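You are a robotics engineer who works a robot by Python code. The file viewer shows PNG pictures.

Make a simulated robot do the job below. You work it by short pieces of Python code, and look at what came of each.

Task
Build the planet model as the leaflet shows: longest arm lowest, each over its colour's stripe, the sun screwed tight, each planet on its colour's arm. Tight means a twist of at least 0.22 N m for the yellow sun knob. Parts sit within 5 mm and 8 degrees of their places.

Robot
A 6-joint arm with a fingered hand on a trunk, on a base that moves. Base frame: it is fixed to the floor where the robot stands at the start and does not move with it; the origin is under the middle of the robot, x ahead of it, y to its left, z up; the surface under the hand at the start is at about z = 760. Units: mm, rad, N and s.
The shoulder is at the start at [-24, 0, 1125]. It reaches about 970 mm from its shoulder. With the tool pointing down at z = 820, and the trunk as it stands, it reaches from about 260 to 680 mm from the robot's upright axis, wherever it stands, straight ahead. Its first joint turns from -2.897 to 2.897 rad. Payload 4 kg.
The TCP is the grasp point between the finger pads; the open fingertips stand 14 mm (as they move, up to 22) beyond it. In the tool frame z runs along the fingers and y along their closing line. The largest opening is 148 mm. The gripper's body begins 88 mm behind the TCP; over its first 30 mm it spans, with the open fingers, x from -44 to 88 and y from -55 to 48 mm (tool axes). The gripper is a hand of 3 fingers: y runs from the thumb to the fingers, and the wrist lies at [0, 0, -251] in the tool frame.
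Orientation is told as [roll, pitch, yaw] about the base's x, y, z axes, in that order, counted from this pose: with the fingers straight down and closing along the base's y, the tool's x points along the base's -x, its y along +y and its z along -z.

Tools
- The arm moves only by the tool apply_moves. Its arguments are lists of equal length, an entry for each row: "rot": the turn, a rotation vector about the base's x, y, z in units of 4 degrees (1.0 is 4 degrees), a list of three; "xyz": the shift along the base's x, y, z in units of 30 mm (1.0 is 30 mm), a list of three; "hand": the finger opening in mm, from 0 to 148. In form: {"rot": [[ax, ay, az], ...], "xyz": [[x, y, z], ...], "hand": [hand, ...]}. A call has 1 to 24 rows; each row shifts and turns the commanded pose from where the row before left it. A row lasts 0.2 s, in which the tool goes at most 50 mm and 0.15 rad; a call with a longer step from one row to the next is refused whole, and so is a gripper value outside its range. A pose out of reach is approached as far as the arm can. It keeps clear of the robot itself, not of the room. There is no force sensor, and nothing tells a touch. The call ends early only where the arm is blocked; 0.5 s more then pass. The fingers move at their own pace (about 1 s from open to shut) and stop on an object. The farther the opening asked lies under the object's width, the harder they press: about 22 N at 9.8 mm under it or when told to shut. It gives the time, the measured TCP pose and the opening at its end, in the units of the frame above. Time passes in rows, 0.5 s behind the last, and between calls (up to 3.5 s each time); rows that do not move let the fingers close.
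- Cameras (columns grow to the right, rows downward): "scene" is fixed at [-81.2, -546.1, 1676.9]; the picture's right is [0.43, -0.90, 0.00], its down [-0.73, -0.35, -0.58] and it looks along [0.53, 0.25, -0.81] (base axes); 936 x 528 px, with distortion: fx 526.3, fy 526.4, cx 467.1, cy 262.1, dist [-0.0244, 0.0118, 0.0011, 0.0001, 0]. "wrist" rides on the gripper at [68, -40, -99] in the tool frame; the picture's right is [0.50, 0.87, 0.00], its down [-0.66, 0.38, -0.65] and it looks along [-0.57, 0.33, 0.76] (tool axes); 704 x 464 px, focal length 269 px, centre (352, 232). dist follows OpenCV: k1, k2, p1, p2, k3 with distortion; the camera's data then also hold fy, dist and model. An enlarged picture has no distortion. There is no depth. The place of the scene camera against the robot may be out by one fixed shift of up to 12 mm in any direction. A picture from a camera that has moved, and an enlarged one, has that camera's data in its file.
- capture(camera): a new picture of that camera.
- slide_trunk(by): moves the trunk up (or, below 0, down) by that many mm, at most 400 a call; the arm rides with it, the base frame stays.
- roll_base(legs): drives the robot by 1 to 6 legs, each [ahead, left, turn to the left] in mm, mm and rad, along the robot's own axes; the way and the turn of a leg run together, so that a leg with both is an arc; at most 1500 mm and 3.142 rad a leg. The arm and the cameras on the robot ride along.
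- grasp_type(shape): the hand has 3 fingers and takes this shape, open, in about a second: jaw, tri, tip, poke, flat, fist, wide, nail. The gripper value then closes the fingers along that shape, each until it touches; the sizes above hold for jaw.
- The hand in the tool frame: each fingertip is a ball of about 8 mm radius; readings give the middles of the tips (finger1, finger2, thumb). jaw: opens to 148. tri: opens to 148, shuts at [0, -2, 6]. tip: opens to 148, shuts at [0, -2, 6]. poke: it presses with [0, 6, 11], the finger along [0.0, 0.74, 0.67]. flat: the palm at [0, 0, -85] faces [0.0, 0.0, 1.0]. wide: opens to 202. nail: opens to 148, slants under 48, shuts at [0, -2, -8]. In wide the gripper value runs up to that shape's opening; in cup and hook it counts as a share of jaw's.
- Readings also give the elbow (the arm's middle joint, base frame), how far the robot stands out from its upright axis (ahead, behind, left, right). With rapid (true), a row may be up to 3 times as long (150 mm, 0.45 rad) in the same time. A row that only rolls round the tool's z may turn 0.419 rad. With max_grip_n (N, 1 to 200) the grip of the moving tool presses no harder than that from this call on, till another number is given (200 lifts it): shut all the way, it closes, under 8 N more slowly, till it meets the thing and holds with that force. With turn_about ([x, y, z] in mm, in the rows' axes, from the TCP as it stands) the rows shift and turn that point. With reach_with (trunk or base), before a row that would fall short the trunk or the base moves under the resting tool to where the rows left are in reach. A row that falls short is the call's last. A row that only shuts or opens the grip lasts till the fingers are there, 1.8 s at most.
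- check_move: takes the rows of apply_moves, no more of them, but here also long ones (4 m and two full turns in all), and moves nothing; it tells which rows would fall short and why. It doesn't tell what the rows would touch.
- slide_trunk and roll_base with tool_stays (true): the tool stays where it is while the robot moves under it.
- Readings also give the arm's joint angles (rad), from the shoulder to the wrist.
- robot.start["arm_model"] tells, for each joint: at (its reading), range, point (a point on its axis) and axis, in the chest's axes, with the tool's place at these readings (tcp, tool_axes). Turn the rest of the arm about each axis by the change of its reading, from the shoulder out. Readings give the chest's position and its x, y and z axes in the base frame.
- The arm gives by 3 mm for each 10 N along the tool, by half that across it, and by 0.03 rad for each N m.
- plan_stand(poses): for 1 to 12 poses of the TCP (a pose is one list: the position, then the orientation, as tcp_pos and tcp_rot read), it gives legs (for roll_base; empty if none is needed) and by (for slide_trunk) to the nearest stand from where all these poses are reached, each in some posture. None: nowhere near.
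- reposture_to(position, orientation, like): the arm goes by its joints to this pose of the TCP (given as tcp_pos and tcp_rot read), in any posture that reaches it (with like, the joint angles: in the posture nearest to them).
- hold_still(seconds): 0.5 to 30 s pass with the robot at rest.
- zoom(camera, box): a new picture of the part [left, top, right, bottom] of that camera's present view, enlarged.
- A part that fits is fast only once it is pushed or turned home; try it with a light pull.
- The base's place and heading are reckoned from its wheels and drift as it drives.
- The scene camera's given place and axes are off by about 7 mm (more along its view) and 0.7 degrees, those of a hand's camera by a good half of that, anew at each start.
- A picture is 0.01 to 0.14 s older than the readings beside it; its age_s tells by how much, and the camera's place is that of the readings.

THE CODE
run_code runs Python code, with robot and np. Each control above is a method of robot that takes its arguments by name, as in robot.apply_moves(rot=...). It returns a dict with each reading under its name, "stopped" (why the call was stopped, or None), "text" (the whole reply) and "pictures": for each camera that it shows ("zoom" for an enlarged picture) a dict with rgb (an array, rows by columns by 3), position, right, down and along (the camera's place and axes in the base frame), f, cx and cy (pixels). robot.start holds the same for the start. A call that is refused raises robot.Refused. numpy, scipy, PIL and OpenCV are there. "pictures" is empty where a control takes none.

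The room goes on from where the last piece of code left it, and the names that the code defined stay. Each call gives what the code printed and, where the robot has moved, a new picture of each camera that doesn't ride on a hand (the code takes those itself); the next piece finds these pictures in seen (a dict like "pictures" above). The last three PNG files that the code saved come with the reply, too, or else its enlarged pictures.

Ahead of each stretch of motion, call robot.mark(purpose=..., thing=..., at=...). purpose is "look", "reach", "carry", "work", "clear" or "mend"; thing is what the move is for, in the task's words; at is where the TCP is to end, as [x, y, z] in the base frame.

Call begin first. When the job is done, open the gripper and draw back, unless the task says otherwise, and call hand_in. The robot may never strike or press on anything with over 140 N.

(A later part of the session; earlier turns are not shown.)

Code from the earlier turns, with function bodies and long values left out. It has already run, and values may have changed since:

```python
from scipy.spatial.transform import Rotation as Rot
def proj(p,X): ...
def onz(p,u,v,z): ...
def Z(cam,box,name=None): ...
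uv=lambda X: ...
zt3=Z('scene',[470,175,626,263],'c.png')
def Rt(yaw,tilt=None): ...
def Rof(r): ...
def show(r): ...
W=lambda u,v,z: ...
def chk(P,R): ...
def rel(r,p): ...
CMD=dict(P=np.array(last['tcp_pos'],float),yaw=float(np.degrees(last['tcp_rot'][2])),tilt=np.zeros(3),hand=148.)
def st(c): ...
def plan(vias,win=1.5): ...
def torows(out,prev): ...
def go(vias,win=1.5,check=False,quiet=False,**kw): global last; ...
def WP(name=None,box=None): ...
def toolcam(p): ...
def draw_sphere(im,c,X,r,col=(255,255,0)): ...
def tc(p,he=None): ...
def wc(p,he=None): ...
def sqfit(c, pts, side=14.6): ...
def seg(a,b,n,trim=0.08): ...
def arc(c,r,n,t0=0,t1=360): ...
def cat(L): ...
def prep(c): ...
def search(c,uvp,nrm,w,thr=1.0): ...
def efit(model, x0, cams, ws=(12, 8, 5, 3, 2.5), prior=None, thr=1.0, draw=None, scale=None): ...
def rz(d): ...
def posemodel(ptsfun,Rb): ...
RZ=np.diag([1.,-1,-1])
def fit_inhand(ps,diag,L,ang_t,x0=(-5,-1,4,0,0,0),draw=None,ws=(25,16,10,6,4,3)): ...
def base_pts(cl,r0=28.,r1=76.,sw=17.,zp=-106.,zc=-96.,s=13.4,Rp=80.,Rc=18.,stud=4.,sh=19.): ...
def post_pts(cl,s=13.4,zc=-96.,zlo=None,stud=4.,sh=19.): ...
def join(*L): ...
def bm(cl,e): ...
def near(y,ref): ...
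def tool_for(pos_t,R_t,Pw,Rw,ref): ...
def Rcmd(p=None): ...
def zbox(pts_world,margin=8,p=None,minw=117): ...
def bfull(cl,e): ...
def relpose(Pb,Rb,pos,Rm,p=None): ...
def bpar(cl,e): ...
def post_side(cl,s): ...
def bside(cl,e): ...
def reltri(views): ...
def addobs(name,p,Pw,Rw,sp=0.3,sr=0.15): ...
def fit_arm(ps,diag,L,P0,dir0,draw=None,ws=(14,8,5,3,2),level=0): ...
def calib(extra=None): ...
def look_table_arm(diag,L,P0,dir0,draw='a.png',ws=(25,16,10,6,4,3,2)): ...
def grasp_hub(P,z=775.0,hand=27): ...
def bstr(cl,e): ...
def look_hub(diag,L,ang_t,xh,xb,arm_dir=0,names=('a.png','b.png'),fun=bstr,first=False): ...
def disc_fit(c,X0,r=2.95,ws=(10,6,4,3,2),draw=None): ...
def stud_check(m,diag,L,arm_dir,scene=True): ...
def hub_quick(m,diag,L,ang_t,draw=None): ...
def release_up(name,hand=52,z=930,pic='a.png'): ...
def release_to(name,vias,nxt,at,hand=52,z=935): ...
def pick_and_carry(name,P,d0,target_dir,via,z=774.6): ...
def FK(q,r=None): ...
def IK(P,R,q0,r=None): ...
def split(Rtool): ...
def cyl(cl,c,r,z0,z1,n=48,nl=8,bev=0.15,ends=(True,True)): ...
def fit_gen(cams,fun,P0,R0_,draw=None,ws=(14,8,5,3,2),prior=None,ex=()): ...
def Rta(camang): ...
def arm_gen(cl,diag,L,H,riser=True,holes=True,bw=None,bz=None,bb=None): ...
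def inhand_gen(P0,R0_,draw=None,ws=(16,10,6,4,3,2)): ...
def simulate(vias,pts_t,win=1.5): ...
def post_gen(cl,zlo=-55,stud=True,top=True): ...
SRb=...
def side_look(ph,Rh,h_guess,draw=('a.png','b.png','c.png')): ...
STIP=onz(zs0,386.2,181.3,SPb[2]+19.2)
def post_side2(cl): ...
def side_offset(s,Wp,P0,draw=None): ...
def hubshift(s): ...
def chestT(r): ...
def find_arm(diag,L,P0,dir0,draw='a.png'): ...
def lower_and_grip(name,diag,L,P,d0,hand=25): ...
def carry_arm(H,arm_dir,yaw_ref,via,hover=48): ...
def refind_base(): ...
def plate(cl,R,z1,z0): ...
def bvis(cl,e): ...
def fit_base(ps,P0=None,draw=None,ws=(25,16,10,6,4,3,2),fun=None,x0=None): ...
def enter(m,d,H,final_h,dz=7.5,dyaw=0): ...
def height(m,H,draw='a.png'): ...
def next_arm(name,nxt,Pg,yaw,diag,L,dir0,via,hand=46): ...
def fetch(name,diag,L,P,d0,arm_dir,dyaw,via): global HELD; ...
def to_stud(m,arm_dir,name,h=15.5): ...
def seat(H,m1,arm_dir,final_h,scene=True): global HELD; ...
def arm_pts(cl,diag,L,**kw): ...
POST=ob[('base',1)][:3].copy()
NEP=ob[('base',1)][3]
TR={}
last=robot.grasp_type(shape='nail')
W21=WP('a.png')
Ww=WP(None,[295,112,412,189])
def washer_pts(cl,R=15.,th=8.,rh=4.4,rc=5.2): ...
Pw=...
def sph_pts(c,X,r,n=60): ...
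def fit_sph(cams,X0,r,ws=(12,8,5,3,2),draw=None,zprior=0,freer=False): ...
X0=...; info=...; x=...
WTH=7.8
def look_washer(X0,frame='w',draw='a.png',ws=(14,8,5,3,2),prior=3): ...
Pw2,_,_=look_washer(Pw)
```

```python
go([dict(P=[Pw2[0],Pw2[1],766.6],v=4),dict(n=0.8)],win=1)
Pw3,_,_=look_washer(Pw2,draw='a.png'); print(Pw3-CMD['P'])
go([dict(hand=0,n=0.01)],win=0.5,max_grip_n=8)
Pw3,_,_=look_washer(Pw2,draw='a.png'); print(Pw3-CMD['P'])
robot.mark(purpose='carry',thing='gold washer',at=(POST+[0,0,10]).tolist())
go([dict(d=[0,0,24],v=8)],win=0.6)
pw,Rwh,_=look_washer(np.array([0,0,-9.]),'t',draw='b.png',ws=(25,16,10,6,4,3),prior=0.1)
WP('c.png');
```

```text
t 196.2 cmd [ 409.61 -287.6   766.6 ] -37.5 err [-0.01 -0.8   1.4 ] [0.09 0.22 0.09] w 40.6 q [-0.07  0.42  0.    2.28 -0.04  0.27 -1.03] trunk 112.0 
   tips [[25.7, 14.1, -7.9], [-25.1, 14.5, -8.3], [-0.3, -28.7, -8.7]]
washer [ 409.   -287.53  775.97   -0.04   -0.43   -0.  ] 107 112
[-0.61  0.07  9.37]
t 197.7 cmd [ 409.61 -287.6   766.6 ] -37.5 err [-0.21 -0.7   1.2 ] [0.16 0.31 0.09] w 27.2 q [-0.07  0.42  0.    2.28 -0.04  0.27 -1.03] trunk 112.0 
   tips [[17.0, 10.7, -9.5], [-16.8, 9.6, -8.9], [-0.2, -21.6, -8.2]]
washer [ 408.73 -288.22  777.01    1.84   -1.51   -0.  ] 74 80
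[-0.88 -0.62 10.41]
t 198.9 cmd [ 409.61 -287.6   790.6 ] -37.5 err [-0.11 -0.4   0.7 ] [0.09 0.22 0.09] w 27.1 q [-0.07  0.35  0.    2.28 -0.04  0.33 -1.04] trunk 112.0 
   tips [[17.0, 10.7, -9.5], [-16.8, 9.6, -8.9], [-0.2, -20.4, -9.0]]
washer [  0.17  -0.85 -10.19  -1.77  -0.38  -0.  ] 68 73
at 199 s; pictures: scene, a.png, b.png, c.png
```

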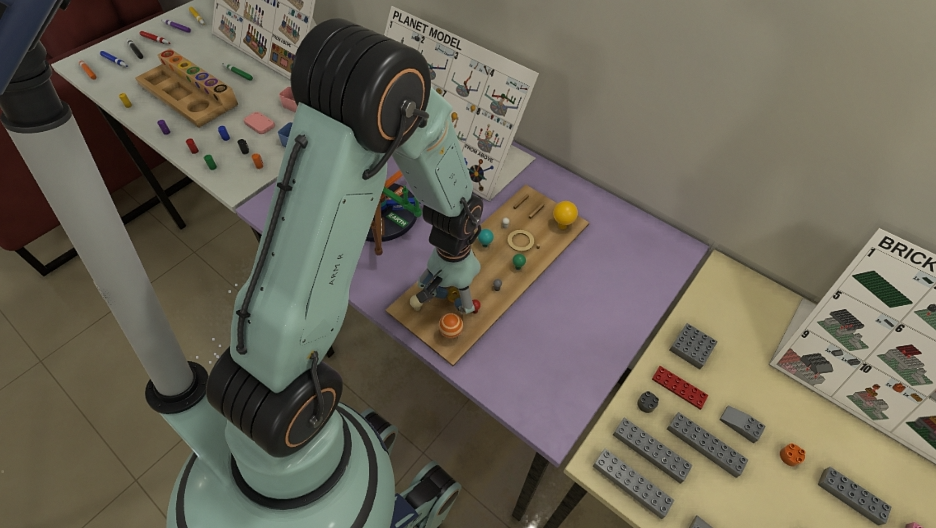

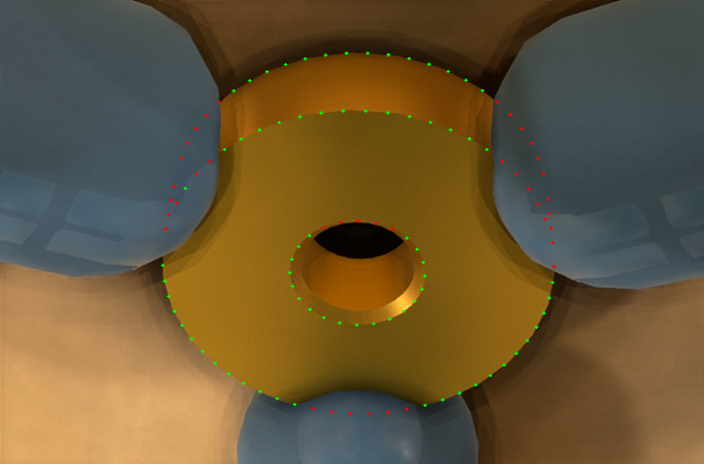

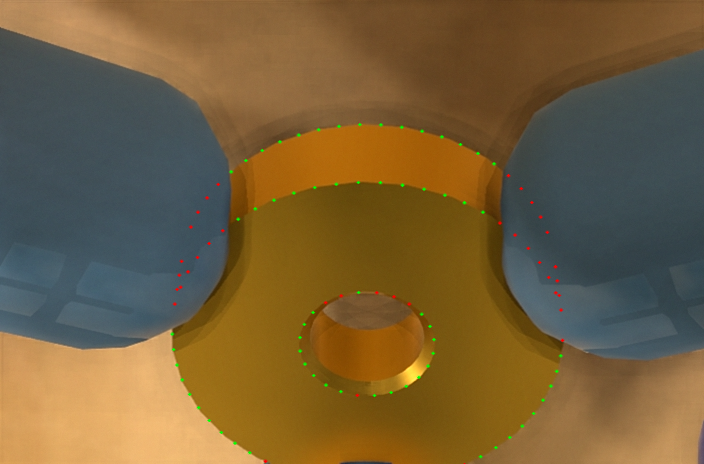

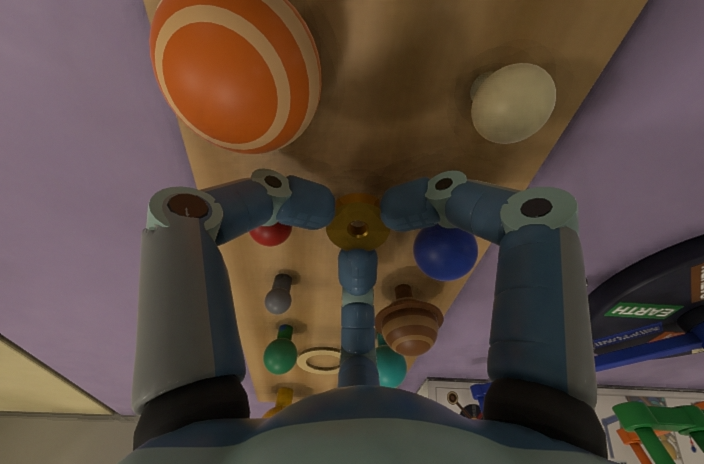

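```python
TIP=POST+[0,0,19.2]
tgP=TIP+[0,0,28+WTH]-Rcmd()@pw
robot.mark(purpose='carry',thing='gold washer',at=tgP.tolist())
go([dict(d=[0,0,50],v=16),dict(P=W(490,-130,945),v=32),dict(P=tgP+[0,0,16],v=32),dict(P=tgP,v=10)],win=3)
def look_stud(draw='b.png',base_draw=None):
    p1=WP(None,zbox(arc(POST+[0,0,-105.6],86,24)[0],margin=2)); Pb,Rb,xb,i2=fit_base([p1],x0=np.r_[POST,0,0,0],ws=(10,8,6,4,3,2),draw=[base_draw]); print('base',xb,i2['inl'],i2['n'])
    p=WP(None,zbox([Pb+[0,0,19.2]],margin=3)); T,r,info=disc_fit(wc(p),Pb+[0,0,19.2],draw=[draw]); print('stud',T,r,info['inl']); return T,Pb,p1,Rb
T,Pb,p1,Rb=look_stud(base_draw='c.png')
pw,Rwh,_=look_washer(pw,'t',draw='a.png',prior=0.1)
print('washer-stud',CMD['P']+Rcmd()@pw-T)
```

```text
t 203.2 cmd [554.13 -26.64 927.34] -37.5 err [ 1.77 -0.86  0.56] [0.12 0.34 0.09] w 27.0 q [-0.64  0.45  0.    1.57 -0.12  0.98 -0.44] trunk 112.0 
   tips [[17.9, 8.3, -9.8], [-18.2, 9.4, -9.4], [0.7, -22.2, -9.0]]
base [554.54 -27.52 882.45  -0.05  -0.02   0.05] 151 157
stud [553.99 -27.41 901.65] 2.9495166154208943 34
washer [ 0.05 -1.13 -9.68 -3.   -1.04 -0.  ] 71 74
washer-stud [-0.58 -0.09 35.36]
at 203 s; pictures: scene, c.png, b.png, a.png
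```

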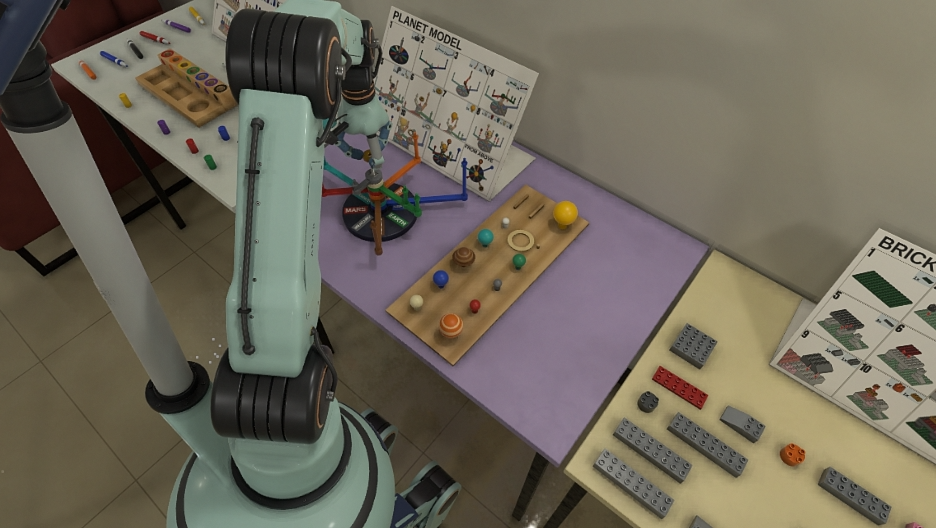

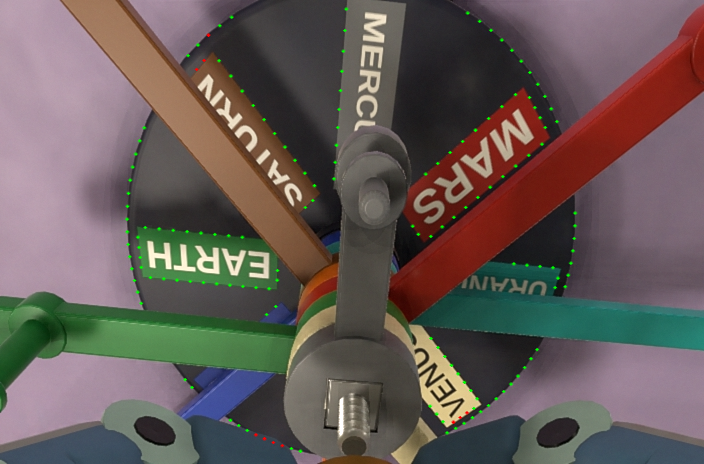

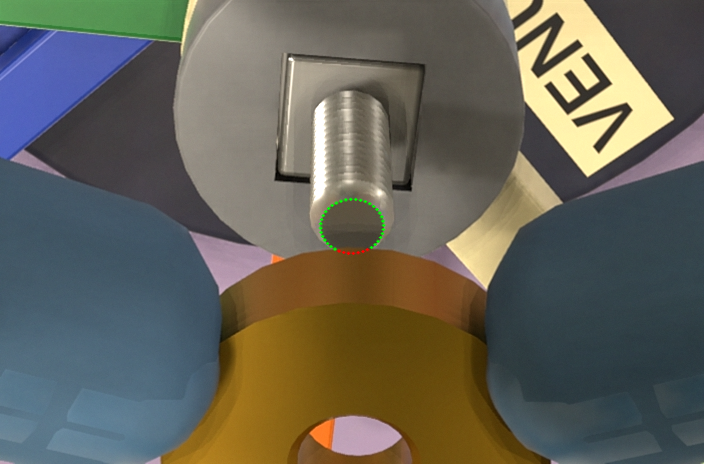

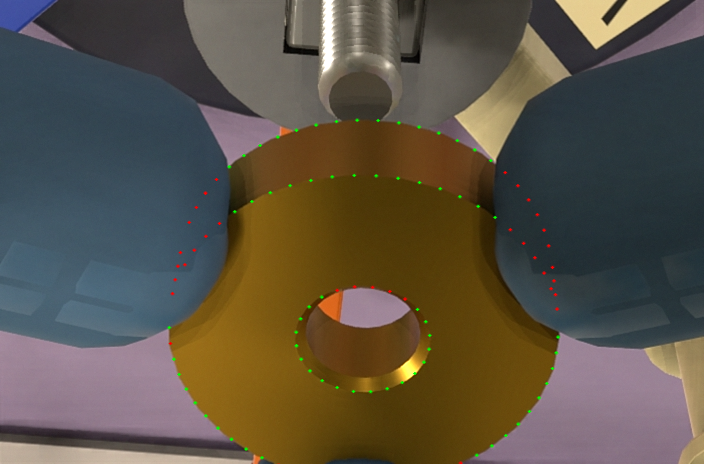

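```python
def level_tool(pos_t,up_t,Pw_,up_w=np.array([0,0,1.])):
    R=Rt(CMD['yaw']); u=R@up_t; ax=np.cross(u,up_w); a=np.degrees(np.arcsin(np.linalg.norm(ax))); tilt=ax/np.linalg.norm(ax)*a
    return dict(P=np.array(Pw_)-Rt(CMD['yaw'],tilt)@pos_t,tilt=tilt)
tg=level_tool(pw,Rwh[:,2],T+[0,0,WTH+3]); print(tg)
robot.mark(purpose='work',thing='gold washer onto the stud',at=(tg['P']-[0,0,21]).tolist())
go([dict(tg,P=tg['P']+[0,0,10],v=8),dict(tg,v=6),dict(d=[0,0,-11],v=3.5)],win=1)
pw2,Rwh2,_=look_washer(pw,'t',draw='a.png',prior=0.1); print(pw2-pw)
Z('scene',[340,150,420,200],'b.png');
```

```text
{'P': array([554.26, -26.84, 902.73]), 'tilt': array([-1.75,  2.65,  0.  ])}
t 205.1 cmd [554.26 -26.84 891.73] -37.5 err [ 0.54 -0.56  0.87] [ 0.28 -0.23  0.05] w 26.5 q [-0.64  0.53  0.    1.55 -0.14  0.97 -0.43] trunk 112.0 
   tips [[17.0, 8.1, -8.8], [-18.4, 8.7, -8.8], [0.7, -22.2, -9.0]]
washer [-0.07 -1.11 -9.65 -2.43  1.29  0.  ] 73 74
[-0.12  0.02  0.03]
at 205 s; pictures: scene, a.png, b.png
```

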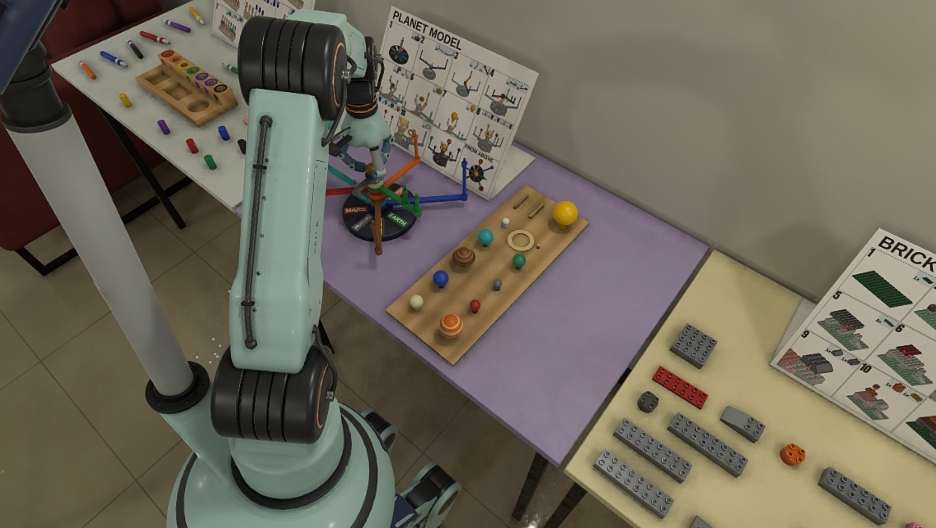

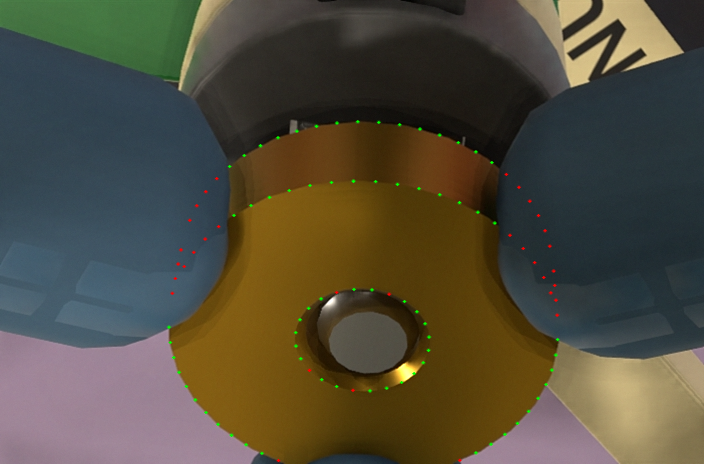

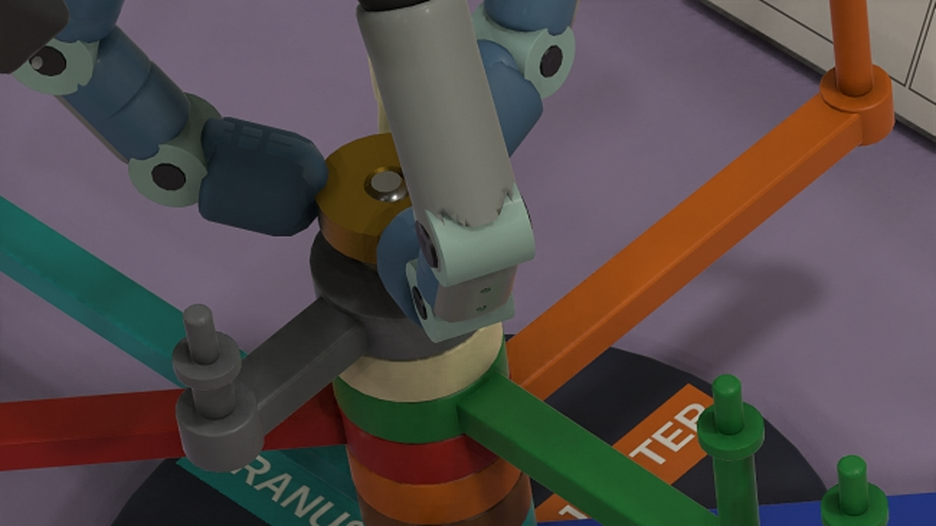

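```python
go([dict(d=[0,0,-9.8],v=4)],win=1,quiet=True)
robot.mark(purpose='clear',thing='gold washer',at=[POST[0],POST[1],948])
go([dict(hand=42,n=2),dict(n=0.4),dict(d=[0,0,20],v=18),dict(P=[POST[0],POST[1],948],tilt=np.zeros(3),v=30)],win=1,quiet=True,max_grip_n=200)
Pw4,_,pW=look_washer(POST+[0,0,WTH],draw='c.png'); T,Pb,p1,Rb=look_stud(draw=None); print('washer top over square',Pw4-Pb); addobs('base',p1,Pb,Rb,0.3,0.3)
Ps=W(777,-228,814.5)
robot.mark(purpose='reach',thing='yellow sun knob',at=[Ps[0],Ps[1],819])
last=robot.grasp_type(shape='jaw'); CMD['hand']=148.
for y in (-37.5,-90,-130,-180): print(y,IK(Ps+[0,0,5],Rt(y),[0,1,0,0.8,0,1.1,-1]),IK(POST+[0,0,70],Rt(y),[-0.6,0.5,0,1.5,0,1.1,-1])[0][6])
```

```text
washer [553.87 -27.22 890.05   0.03  -0.38   0.  ] 98 103
base [554.38 -27.04 882.52  -0.13   0.02   0.02] 152 154
stud [554.2  -26.97 901.72] 2.9933508718948736 34
washer top over square [-0.51 -0.17  7.53]
-37.5 (array([ 0.05,  0.92,  0.  ,  0.94,  0.01,  1.11, -1.2 ]), np.float64(7.397668070739656e-13), np.float64(0.9006263927926119)) -0.4422423257607707
-90 (array([ 0.05,  0.92,  0.  ,  0.94,  0.01,  1.11, -0.28]), np.float64(4.2896627499101007e-11), np.float64(0.9008239401686002)) 0.474096848698448
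-130 (array([0.05, 0.92, 0.  , 0.94, 0.01, 1.11, 0.42]), np.float64(2.4070918971995337e-13), np.float64(0.9009815133561208)) 1.1723097883187608
-180 (array([0.05, 0.92, 0.  , 0.94, 0.01, 1.11, 1.29]), np.float64(2.572905109042723e-12), np.float64(0.9010662634849051)) 2.0450746913023523
at 209 s; pictures: scene, c.png
```

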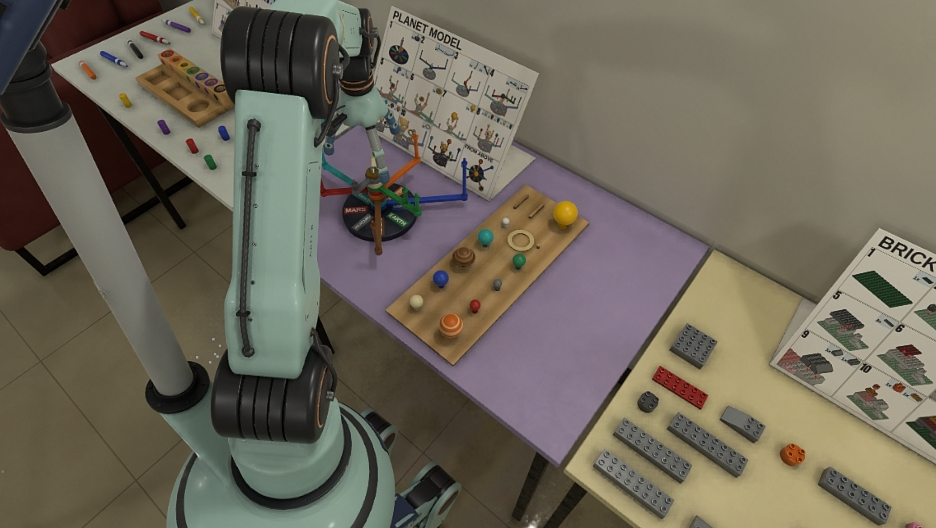

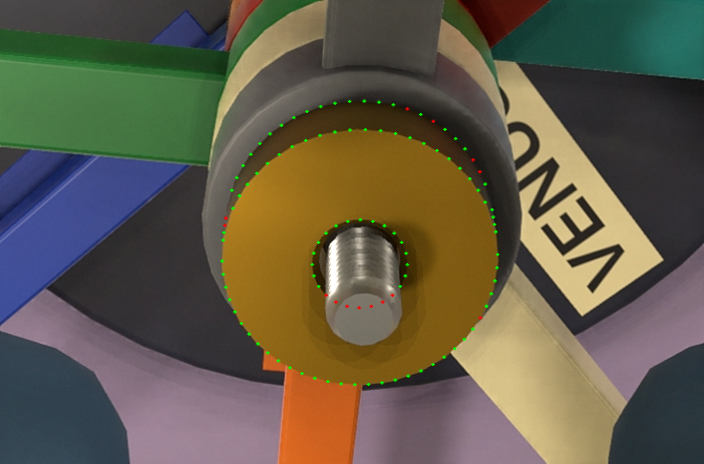

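```python
go([dict(P=W(640,-40,965),hand=90,yaw=-20),dict(P=[Ps[0],Ps[1],915],hand=72,yaw=10),dict(P=[Ps[0],Ps[1],868],v=26)],win=2)
def look_ball(X0,r,draw='a.png',zprior=0.0,ws=(25,16,10,6,4,3,2),freer=False):
    c=wc(dict(f=269.3,cx=352.,cy=232.,rgb=None,cmd=st(CMD))); p=WP(None,zbox(sph_pts(c,X0,r)[0],margin=12))
    x,info=fit_sph([wc(p)],X0,r,ws=ws,draw=[draw],zprior=zprior,freer=freer); print('ball',x,uv(x[:3]),info['inl'],info['n'],'med',round(info['med'],2)); return x[:3],p
Ps2,pS=look_ball(Ps,26); WP('b.png');
```

```text
t 212.6 cmd [ 695.29 -415.08  868.  ] 10.0 err [ 0.61 -1.12  1.1 ] [0.1  0.42 0.2 ] w 70.6 q [ 0.05  0.86  0.    0.91  0.01  1.2  -2.03] trunk 112.0 
   tips [[37.4, 22.0, 6.2], [-38.3, 21.7, 6.1], [0.3, -43.7, 5.6]]
ball [ 693.85 -413.7   812.1    26.  ] [ 775.27 -227.03  812.1 ] 61 61 med 0.17
at 213 s; pictures: scene, a.png, b.png
```

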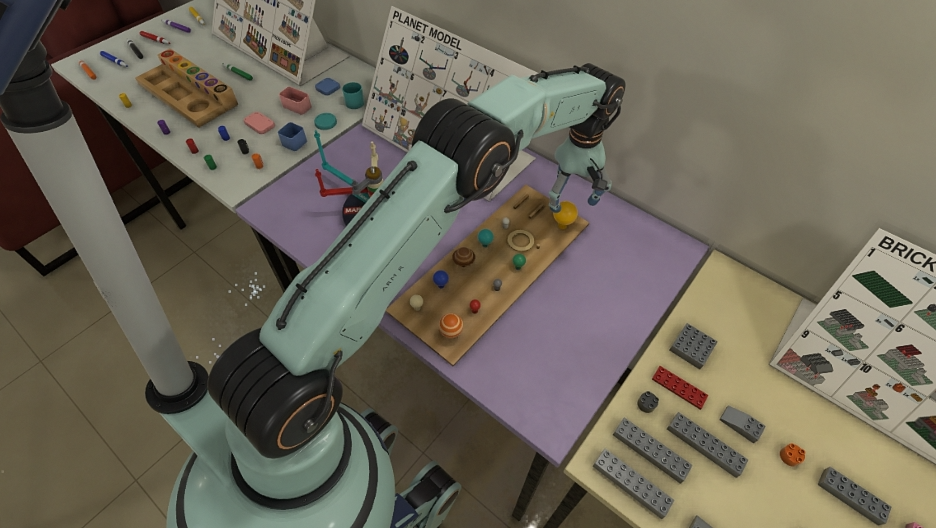

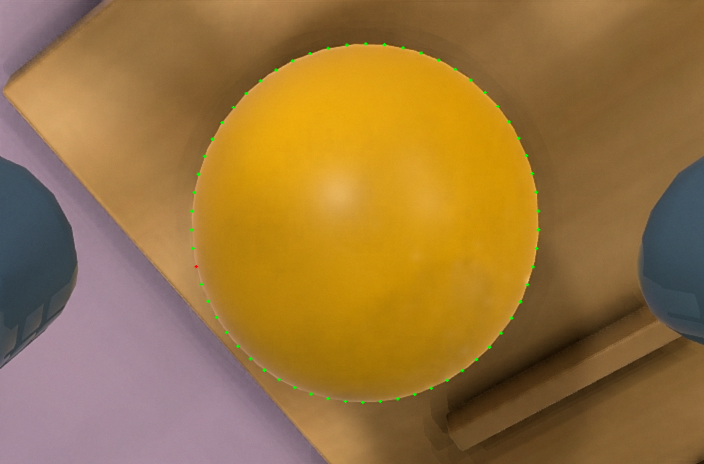

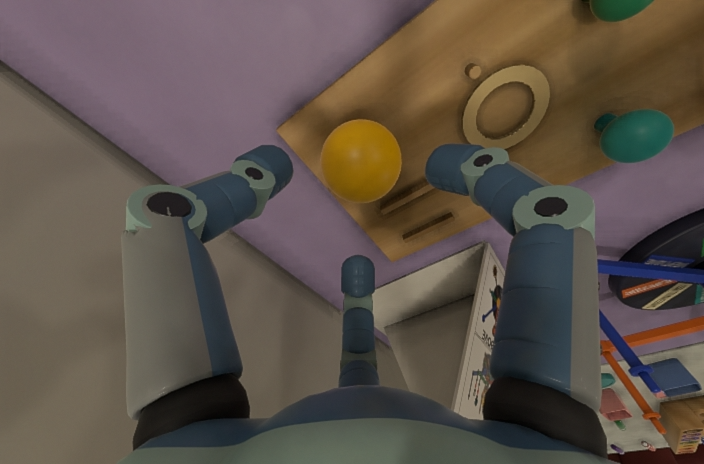

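```python
go([dict(P=[Ps2[0],Ps2[1],845],v=18),dict(P=[Ps2[0],Ps2[1],Ps2[2]+4],v=12)],win=1.2)
Ps3,pS2=look_ball(Ps2,26,ws=(14,8,5,3,2)); print(Ps3-CMD['P'])
zsun=Z('scene',[520,170,620,250],'b.png')
```

```text
t 213.8 cmd [ 693.85 -413.7   816.1 ] 10.0 err [-0.25 -1.4   1.3 ] [0.1  0.42 0.2 ] w 70.6 q [ 0.05  0.92  0.    0.94  0.01  1.11 -2.03] trunk 112.0 
   tips [[37.4, 22.0, 6.2], [-38.3, 21.7, 6.1], [0.3, -43.7, 5.6]]
ball [ 692.84 -414.32  812.08   26.  ] [ 774.44 -227.87  812.08] 56 60 med 0.35
[-1.01 -0.61 -4.03]
at 214 s; pictures: scene, a.png, b.png
```

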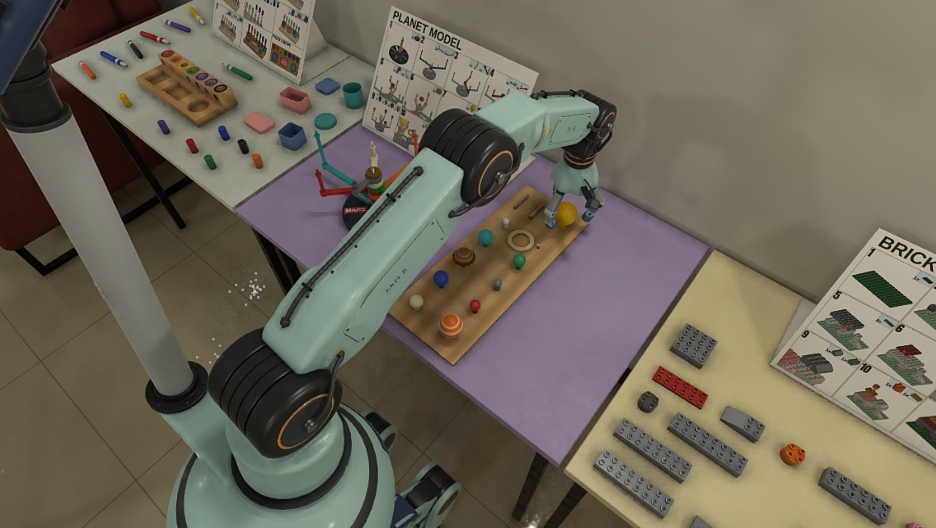

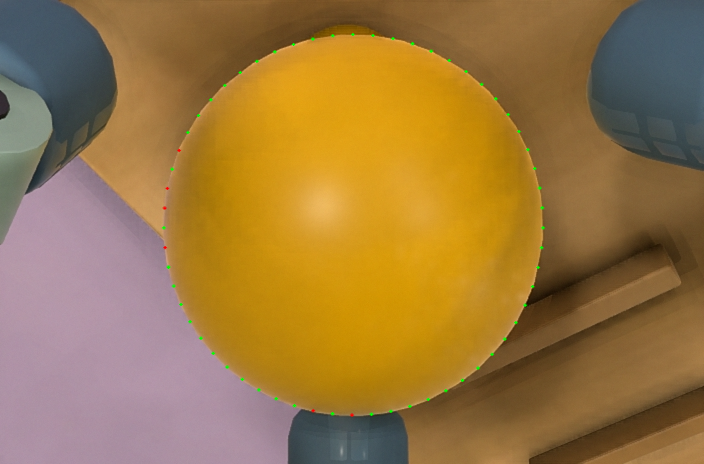

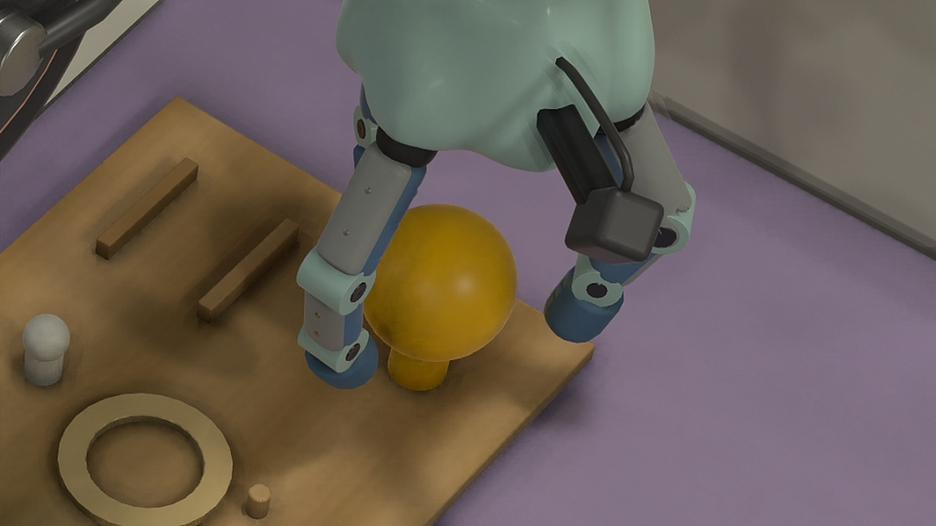

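```python
GC=np.array([0.1,-0.7,0])
def ball_in_hand(x0,r,draw='a.png',ws=(20,12,8,5,3,2)):
    c=tc(dict(f=269.3,cx=352.,cy=232.,rgb=None)); a=proj(c,sph_pts(c,np.array(x0,float),r)[0]); ce=a.mean(0); w=max(117,(a[:,1].max()-a[:,1].min()+24)*704/464); h=w*464/704
    p=WP(None,[ce[0]-w/2,ce[1]-h/2,ce[0]+w/2,ce[1]+h/2])
    x,info=fit_sph([tc(p)],np.array(x0,float),r,ws=ws,draw=[draw]); print('in hand',x[:3],info['inl'],info['n'],'med',round(info['med'],2)); return x[:3],p
go([dict(P=Ps3-Rcmd()@(GC+[0,0,3.6]),hand=58,n=1.5),dict(hand=42,n=2.5),dict(n=1)],win=0.8)
b0,_=ball_in_hand([0,-0.7,3.6],26,None)
robot.mark(purpose='carry',thing='yellow sun knob',at=(POST+[0,0,70]).tolist())
go([dict(d=[0,0,14],v=5),dict(d=[0,0,22],v=12)],win=1.2)
b1,pb=ball_in_hand(b0,26); zsun2=Z('scene',[520,160,620,240],'b.png')
```

```text
t 215.8 cmd [ 692.82 -413.61  815.68] 10.0 err [ 1.68 -1.49  0.52] [0.01 0.29 0.31] w 49.6 q [ 0.05  0.92  0.    0.95  0.01  1.1  -2.03] trunk 112.0 
   tips [[25.0, 15.3, 5.2], [-26.2, 13.4, 5.4], [-0.1, -31.1, 5.0]]
in hand [ 0.29 -1.08  2.43] 48 52 med 0.29
t 217.5 cmd [ 692.82 -413.61  851.68] 10.0 err [-0.22 -0.89  0.92] [0.01 0.29 0.31] w 49.6 q [ 0.05  0.87  0.    0.94  0.01  1.16 -2.03] trunk 112.0 
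   tips [[25.0, 15.3, 5.2], [-26.2, 13.4, 5.4], [-0.1, -31.1, 5.0]]
in hand [ 0.28 -1.12  2.36] 45 49 med 0.36
at 217 s; pictures: scene, a.png, b.png
```

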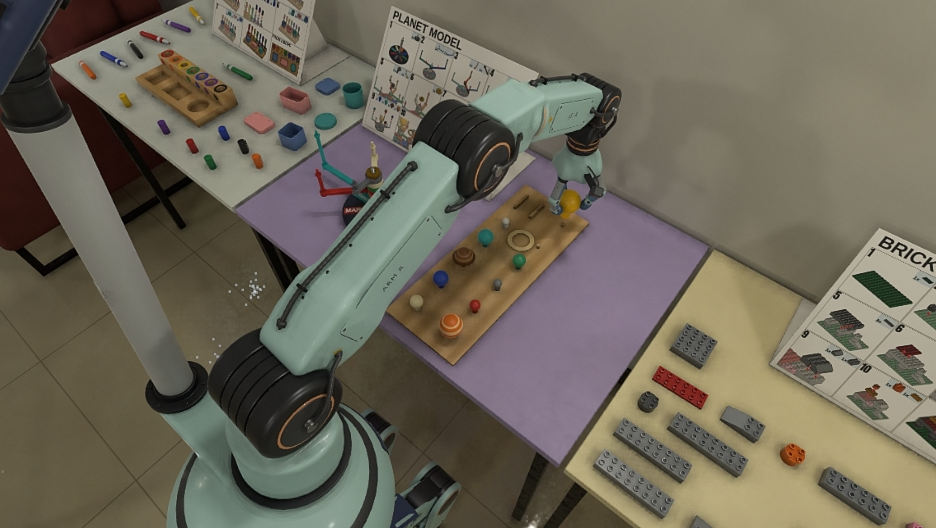

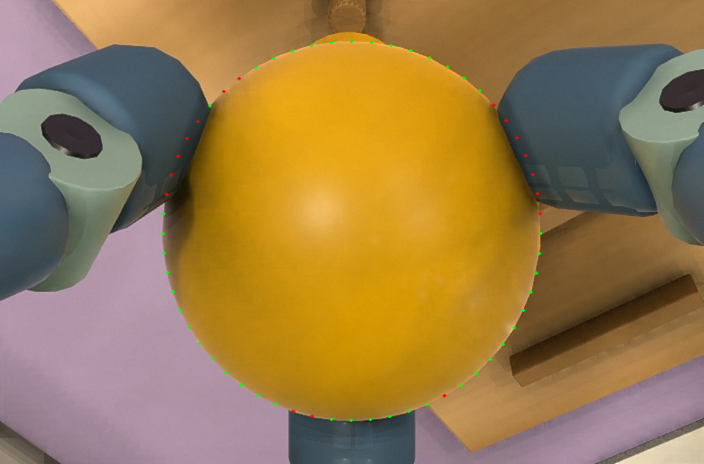

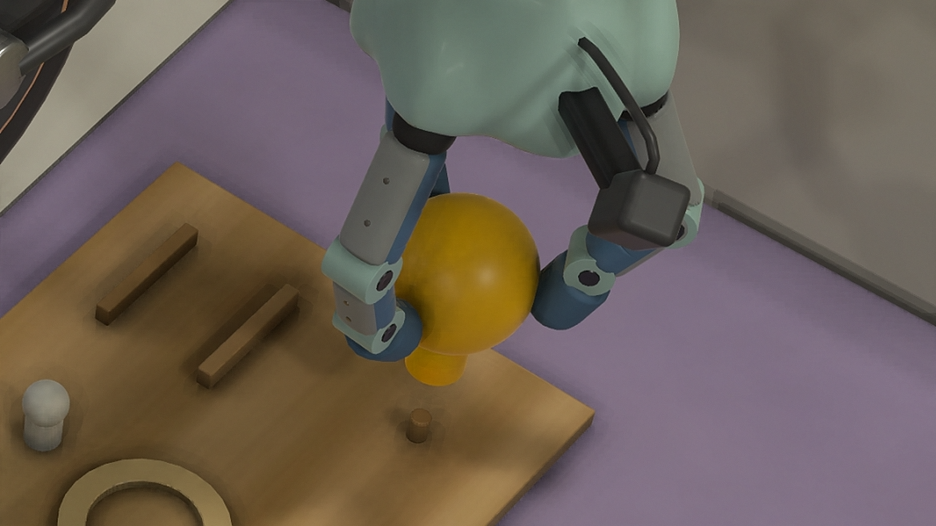

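```python
def ballstem(c,C,ax,r,rs,Ls,ns=48):
    P1,T1,_=sph_pts(c,C,r); a=np.cross(ax,[0.3,1,0.1]); a/=np.linalg.norm(a); R=np.c_[a,np.cross(ax,a),ax]
    cl=R.T@(c['position']-C); P2,T2,v2=cyl(cl,(0,0),rs,-Ls,-np.sqrt(max(r*r-rs*rs,1)),ns*2,10,bev=0.1,ends=(True,False)); P2=P2@R.T+C; T2=T2@R.T
    d=P2-c['position']; d/=np.linalg.norm(d,axis=1)[:,None]; v2=v2&(np.linalg.norm(np.cross(d,C-c['position']),axis=1)>r+0.25)
    return np.vstack([P1,P2]),np.vstack([T1,T2]),np.r_[np.ones(len(P1),bool),v2]
def axv(x,up): 
    return Rot.from_rotvec(np.radians([x[0],x[1],0])).apply(up)
def fit_bs(cams,C0,up,r,rs,Ls,tiltprior=0.05,free=False,draw=None,ws=(10,6,4,3,2),t0=(0,0),zprior=0,rfree=False):
    model=lambda x,c: ballstem(c,x[:3],axv(x[3:5],up),x[7],x[5],x[6])
    k=0.02 if free else 100
    x,info=efit(model,np.r_[C0,t0,rs,Ls,r],cams,ws=ws,draw=draw,prior=lambda x:np.r_[x[3:5]*tiltprior,(x[5]-rs)*k,(x[6]-Ls)*k,(x[7]-r)*(0.02 if rfree else 100),(x[2]-C0[2])*zprior]); return x,info
UP=np.array([0,0,1.])
x,info=fit_bs([dict(zt3)],onz(zt3,572,226,812),UP,26,9.3,44,tiltprior=5,free=True,zprior=3,rfree=True,draw=['c.png']); print('scene on peg',x,info['inl'],info['n'],info['sd'])
x,info=fit_bs([wc(pS2)],Ps3,UP,26,x[5]*26/x[7],x[6]*26/x[7],tiltprior=0.05,draw=['b.png']); print('wrist on peg',x,info['inl'],info['n'],info['sd'])
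SUN=dict(r=26,rs=x[5],Ls=x[6])
x,info=fit_bs([tc(pb)],b1,-UP,**SUN,draw=['a.png']); print('in hand',x,info['inl'],info['n'],info['sd'])
x,info=fit_bs([dict(zsun2)],onz(zsun2,459,273,849),UP,**SUN,zprior=3); print('scene in hand',x,info['inl'],info['n'],info['sd'])
```

```text
scene on peg [ 690.63 -417.33  812.      0.41    0.     10.08   43.88   26.  ] 109 117 [0.16 0.05 0.17 0.09 0.1  0.06 0.14 0.03]
wrist on peg [ 692.84 -414.32  812.08    0.19   -0.78   10.08   43.88   26.  ] 78 83 [0.04 0.04 0.08 0.09 0.08 0.   0.   0.  ]
in hand [ 0.28 -1.12  2.36 -0.56 -1.05 10.08 43.88 26.  ] 68 73 [0.05 0.04 0.07 0.09 0.07 0.   0.   0.  ]
scene in hand [ 690.82 -418.17  849.      0.77   -0.16   10.08   43.88   26.  ] 86 97 [0.18 0.07 0.17 0.14 0.15 0.01 0.01 0.  ]
at 217 s; pictures: c.png, b.png, a.png
```

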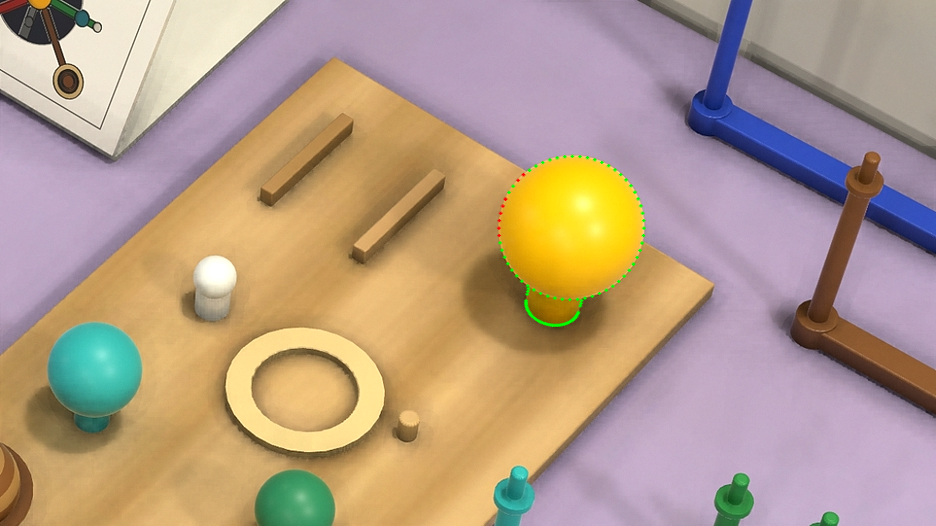

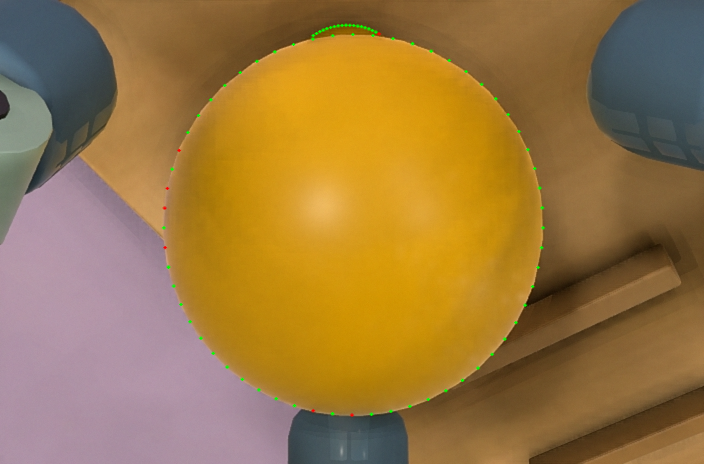

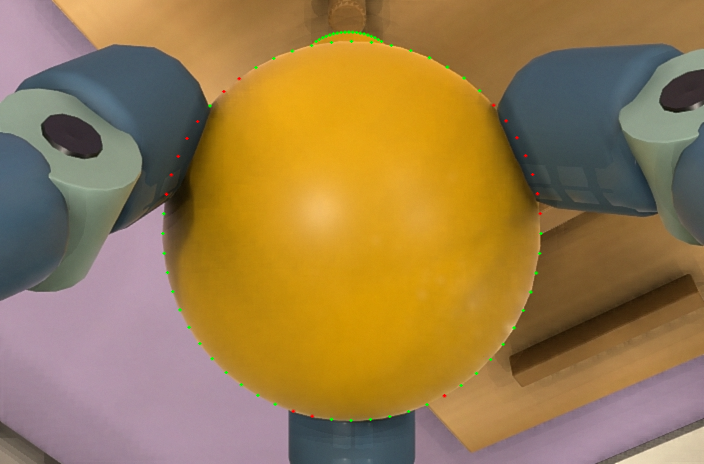

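```python
xs_=x
xi,_=fit_bs([tc(pb)],b1,-UP,**SUN); TB=np.array([-0.05,-0.38])
def stem_end(xi,Ls,bias=TB): 
    a=axv(xi[3:5]-bias,-UP); return xi[:3]-a*Ls,a
se,ax_=stem_end(xi,SUN['Ls']); print(se,ax_)
POST=np.array([554.1,-27.1,882.5]); TIP=POST+[0,0,19.2]
yw=100; tgP=TIP+[0,0,26]-Rt(yw)@se; print(tgP,IK(tgP,Rt(yw),[-0.6,0.5,0,1.5,0,1.1,-2.8]))
robot.mark(purpose='carry',thing='yellow sun knob',at=tgP.tolist())
go([dict(d=[0,0,45],v=32),dict(P=W(690,-120,992),yaw=50,v=42),dict(P=tgP+[0,0,16],yaw=yw,v=42),dict(P=tgP,v=12)],win=2)
T,Pb,p1,Rb=look_stud(base_draw='c.png')
_,pb=ball_in_hand(xi[:3],26,None); xi,info=fit_bs([tc(pb)],xi[:3],-UP,**SUN,t0=xi[3:5],draw=['a.png']); se,ax_=stem_end(xi,SUN['Ls']); print(xi,info['inl'],info['n'])
print('stem end - stud',CMD['P']+Rcmd()@se-T)
```

```text
[-0.24 -0.73 46.24] [ 0.01 -0.01 -1.  ]
[553.42 -27.46 973.94] (array([-0.65,  0.4 ,  0.  ,  1.52, -0.12,  1.08, -2.84]), np.float64(1.976030725761951e-13), np.float64(0.15753803845186232))
t 221.3 cmd [553.42 -27.46 973.94] 100.0 err [ 2.18 -0.44  0.16] [-0.26  0.13  0.1 ] w 49.6 q [-0.65  0.4   0.    1.51 -0.12  1.09 -2.85] trunk 112.0 
   tips [[25.0, 15.3, 5.2], [-26.0, 13.4, 3.4], [-0.1, -31.1, 5.0]]
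base [553.22 -26.59 883.08   0.03  -0.24  -0.12] 159 162
stud [552.99 -26.79 902.28] 3.476128842954505 18
in hand [ 0.22 -1.43  2.15] 45 51 med 0.32
[ 0.22 -1.43  2.15 -0.82 -0.94 10.08 43.88 26.  ] 68 74
stem end - stud [ 1.21 -0.32 25.63]
at 221 s; pictures: scene, c.png, b.png, a.png
```

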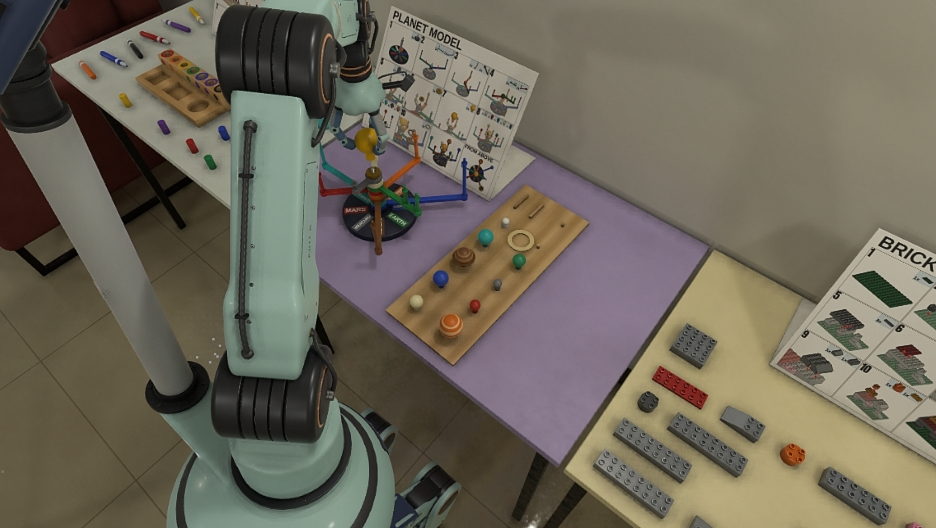

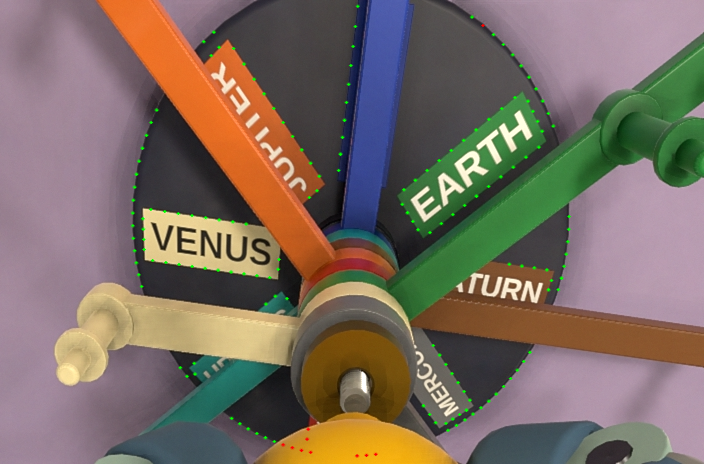

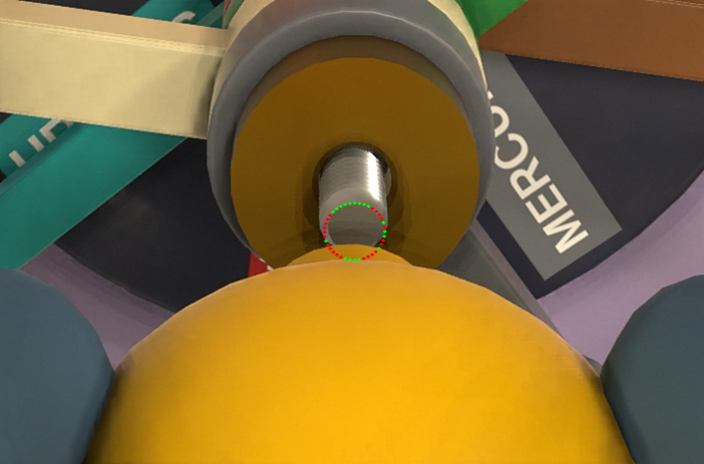

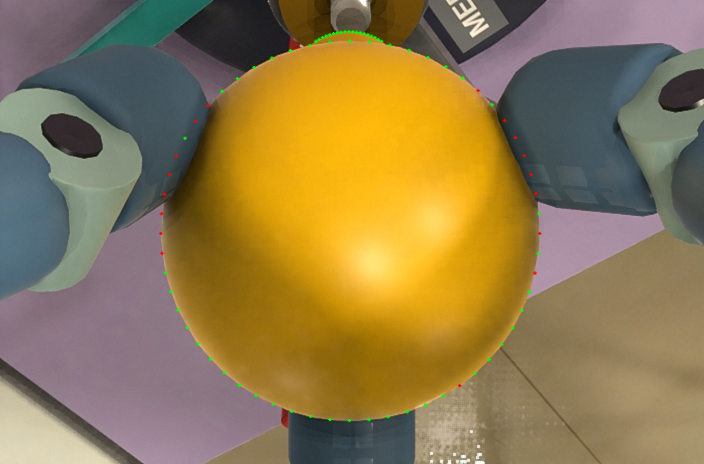

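```python
T=onz(wc(WP(None,zbox([Pb+[0,0,19.2]],margin=3))),354,227,Pb[2]+19.2); print(T)
T=(T+Pb+[0,0,19.2])/2
tg=level_tool(se,ax_,T+[0,0,3]); print(tg)
go([dict(tg,P=tg['P']+[0,0,12],v=7),dict(tg,v=5)],win=1)
def sun_scene(z,draw='b.png'):
    zs=Z('scene',[335,115,415,200]); C0=STIP+[0,0,z]
    x,info=fit_bs([dict(zs)],C0,SRb[:,2],**SUN,zprior=3,draw=[draw],ws=(12,8,5,3,2)); a=axv(x[3:5],SRb[:,2]); E=x[:3]-a*SUN['Ls']
    print('scene: centre-stud',SRb.T@(x[:3]-STIP),'end-stud',SRb.T@(E-STIP),'tilt',x[3:5],info['inl'],info['n']); return x,zs
def base_now(draw=None):
    p1=WP(None,zbox(arc(POST+[0,0,-105.6],86,24)[0],margin=2)); Pb,Rb,xb,i2=fit_base([p1],x0=np.r_[POST,0,0,0],ws=(10,8,6,4,3,2),draw=[draw]); print('base',xb,i2['inl'],i2['n']); return Pb,Rb,p1
Pb,Rb,p1=base_now('c.png')
_,pb=ball_in_hand(xi[:3],26,None); xi,info=fit_bs([tc(pb)],xi[:3],-UP,**SUN,t0=xi[3:5],draw=['a.png']); se,ax_=stem_end(xi,SUN['Ls'])
e=CMD['P']+Rcmd()@se-(Pb+[0,0,19.2]); print('hand cam: end-stud',e,rz(NEP).T@e)
xs,zs=sun_scene(e[2]+SUN['Ls'])
```

```text
[553.45 -27.2  902.28]
{'P': array([551.86, -26.91, 951.29]), 'tilt': array([-0.42, -0.86,  0.  ])}
t 222.6 cmd [551.86 -26.91 951.29] 100.0 err [0.44 0.31 1.21] [-0.08  0.42  0.1 ] w 49.6 q [-0.65  0.41  0.    1.56 -0.14  1.02 -2.83] trunk 112.0 
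   tips [[25.0, 15.3, 5.2], [-26.0, 13.4, 3.4], [-0.1, -31.1, 5.0]]
base [554.47 -26.66 882.7   -0.1   -0.49  -0.07] 156 159
in hand [ 0.16 -1.44  2.22] 48 49 med 0.36
hand cam: end-stud [-1.21 -0.2   3.32] [-0.47 -1.14  3.32]
scene: centre-stud [-0.41 -1.6  47.16] end-stud [-1.03 -1.22  3.28] tilt [0.95 0.01] 91 102
at 223 s; pictures: scene, c.png, a.png, b.png
```

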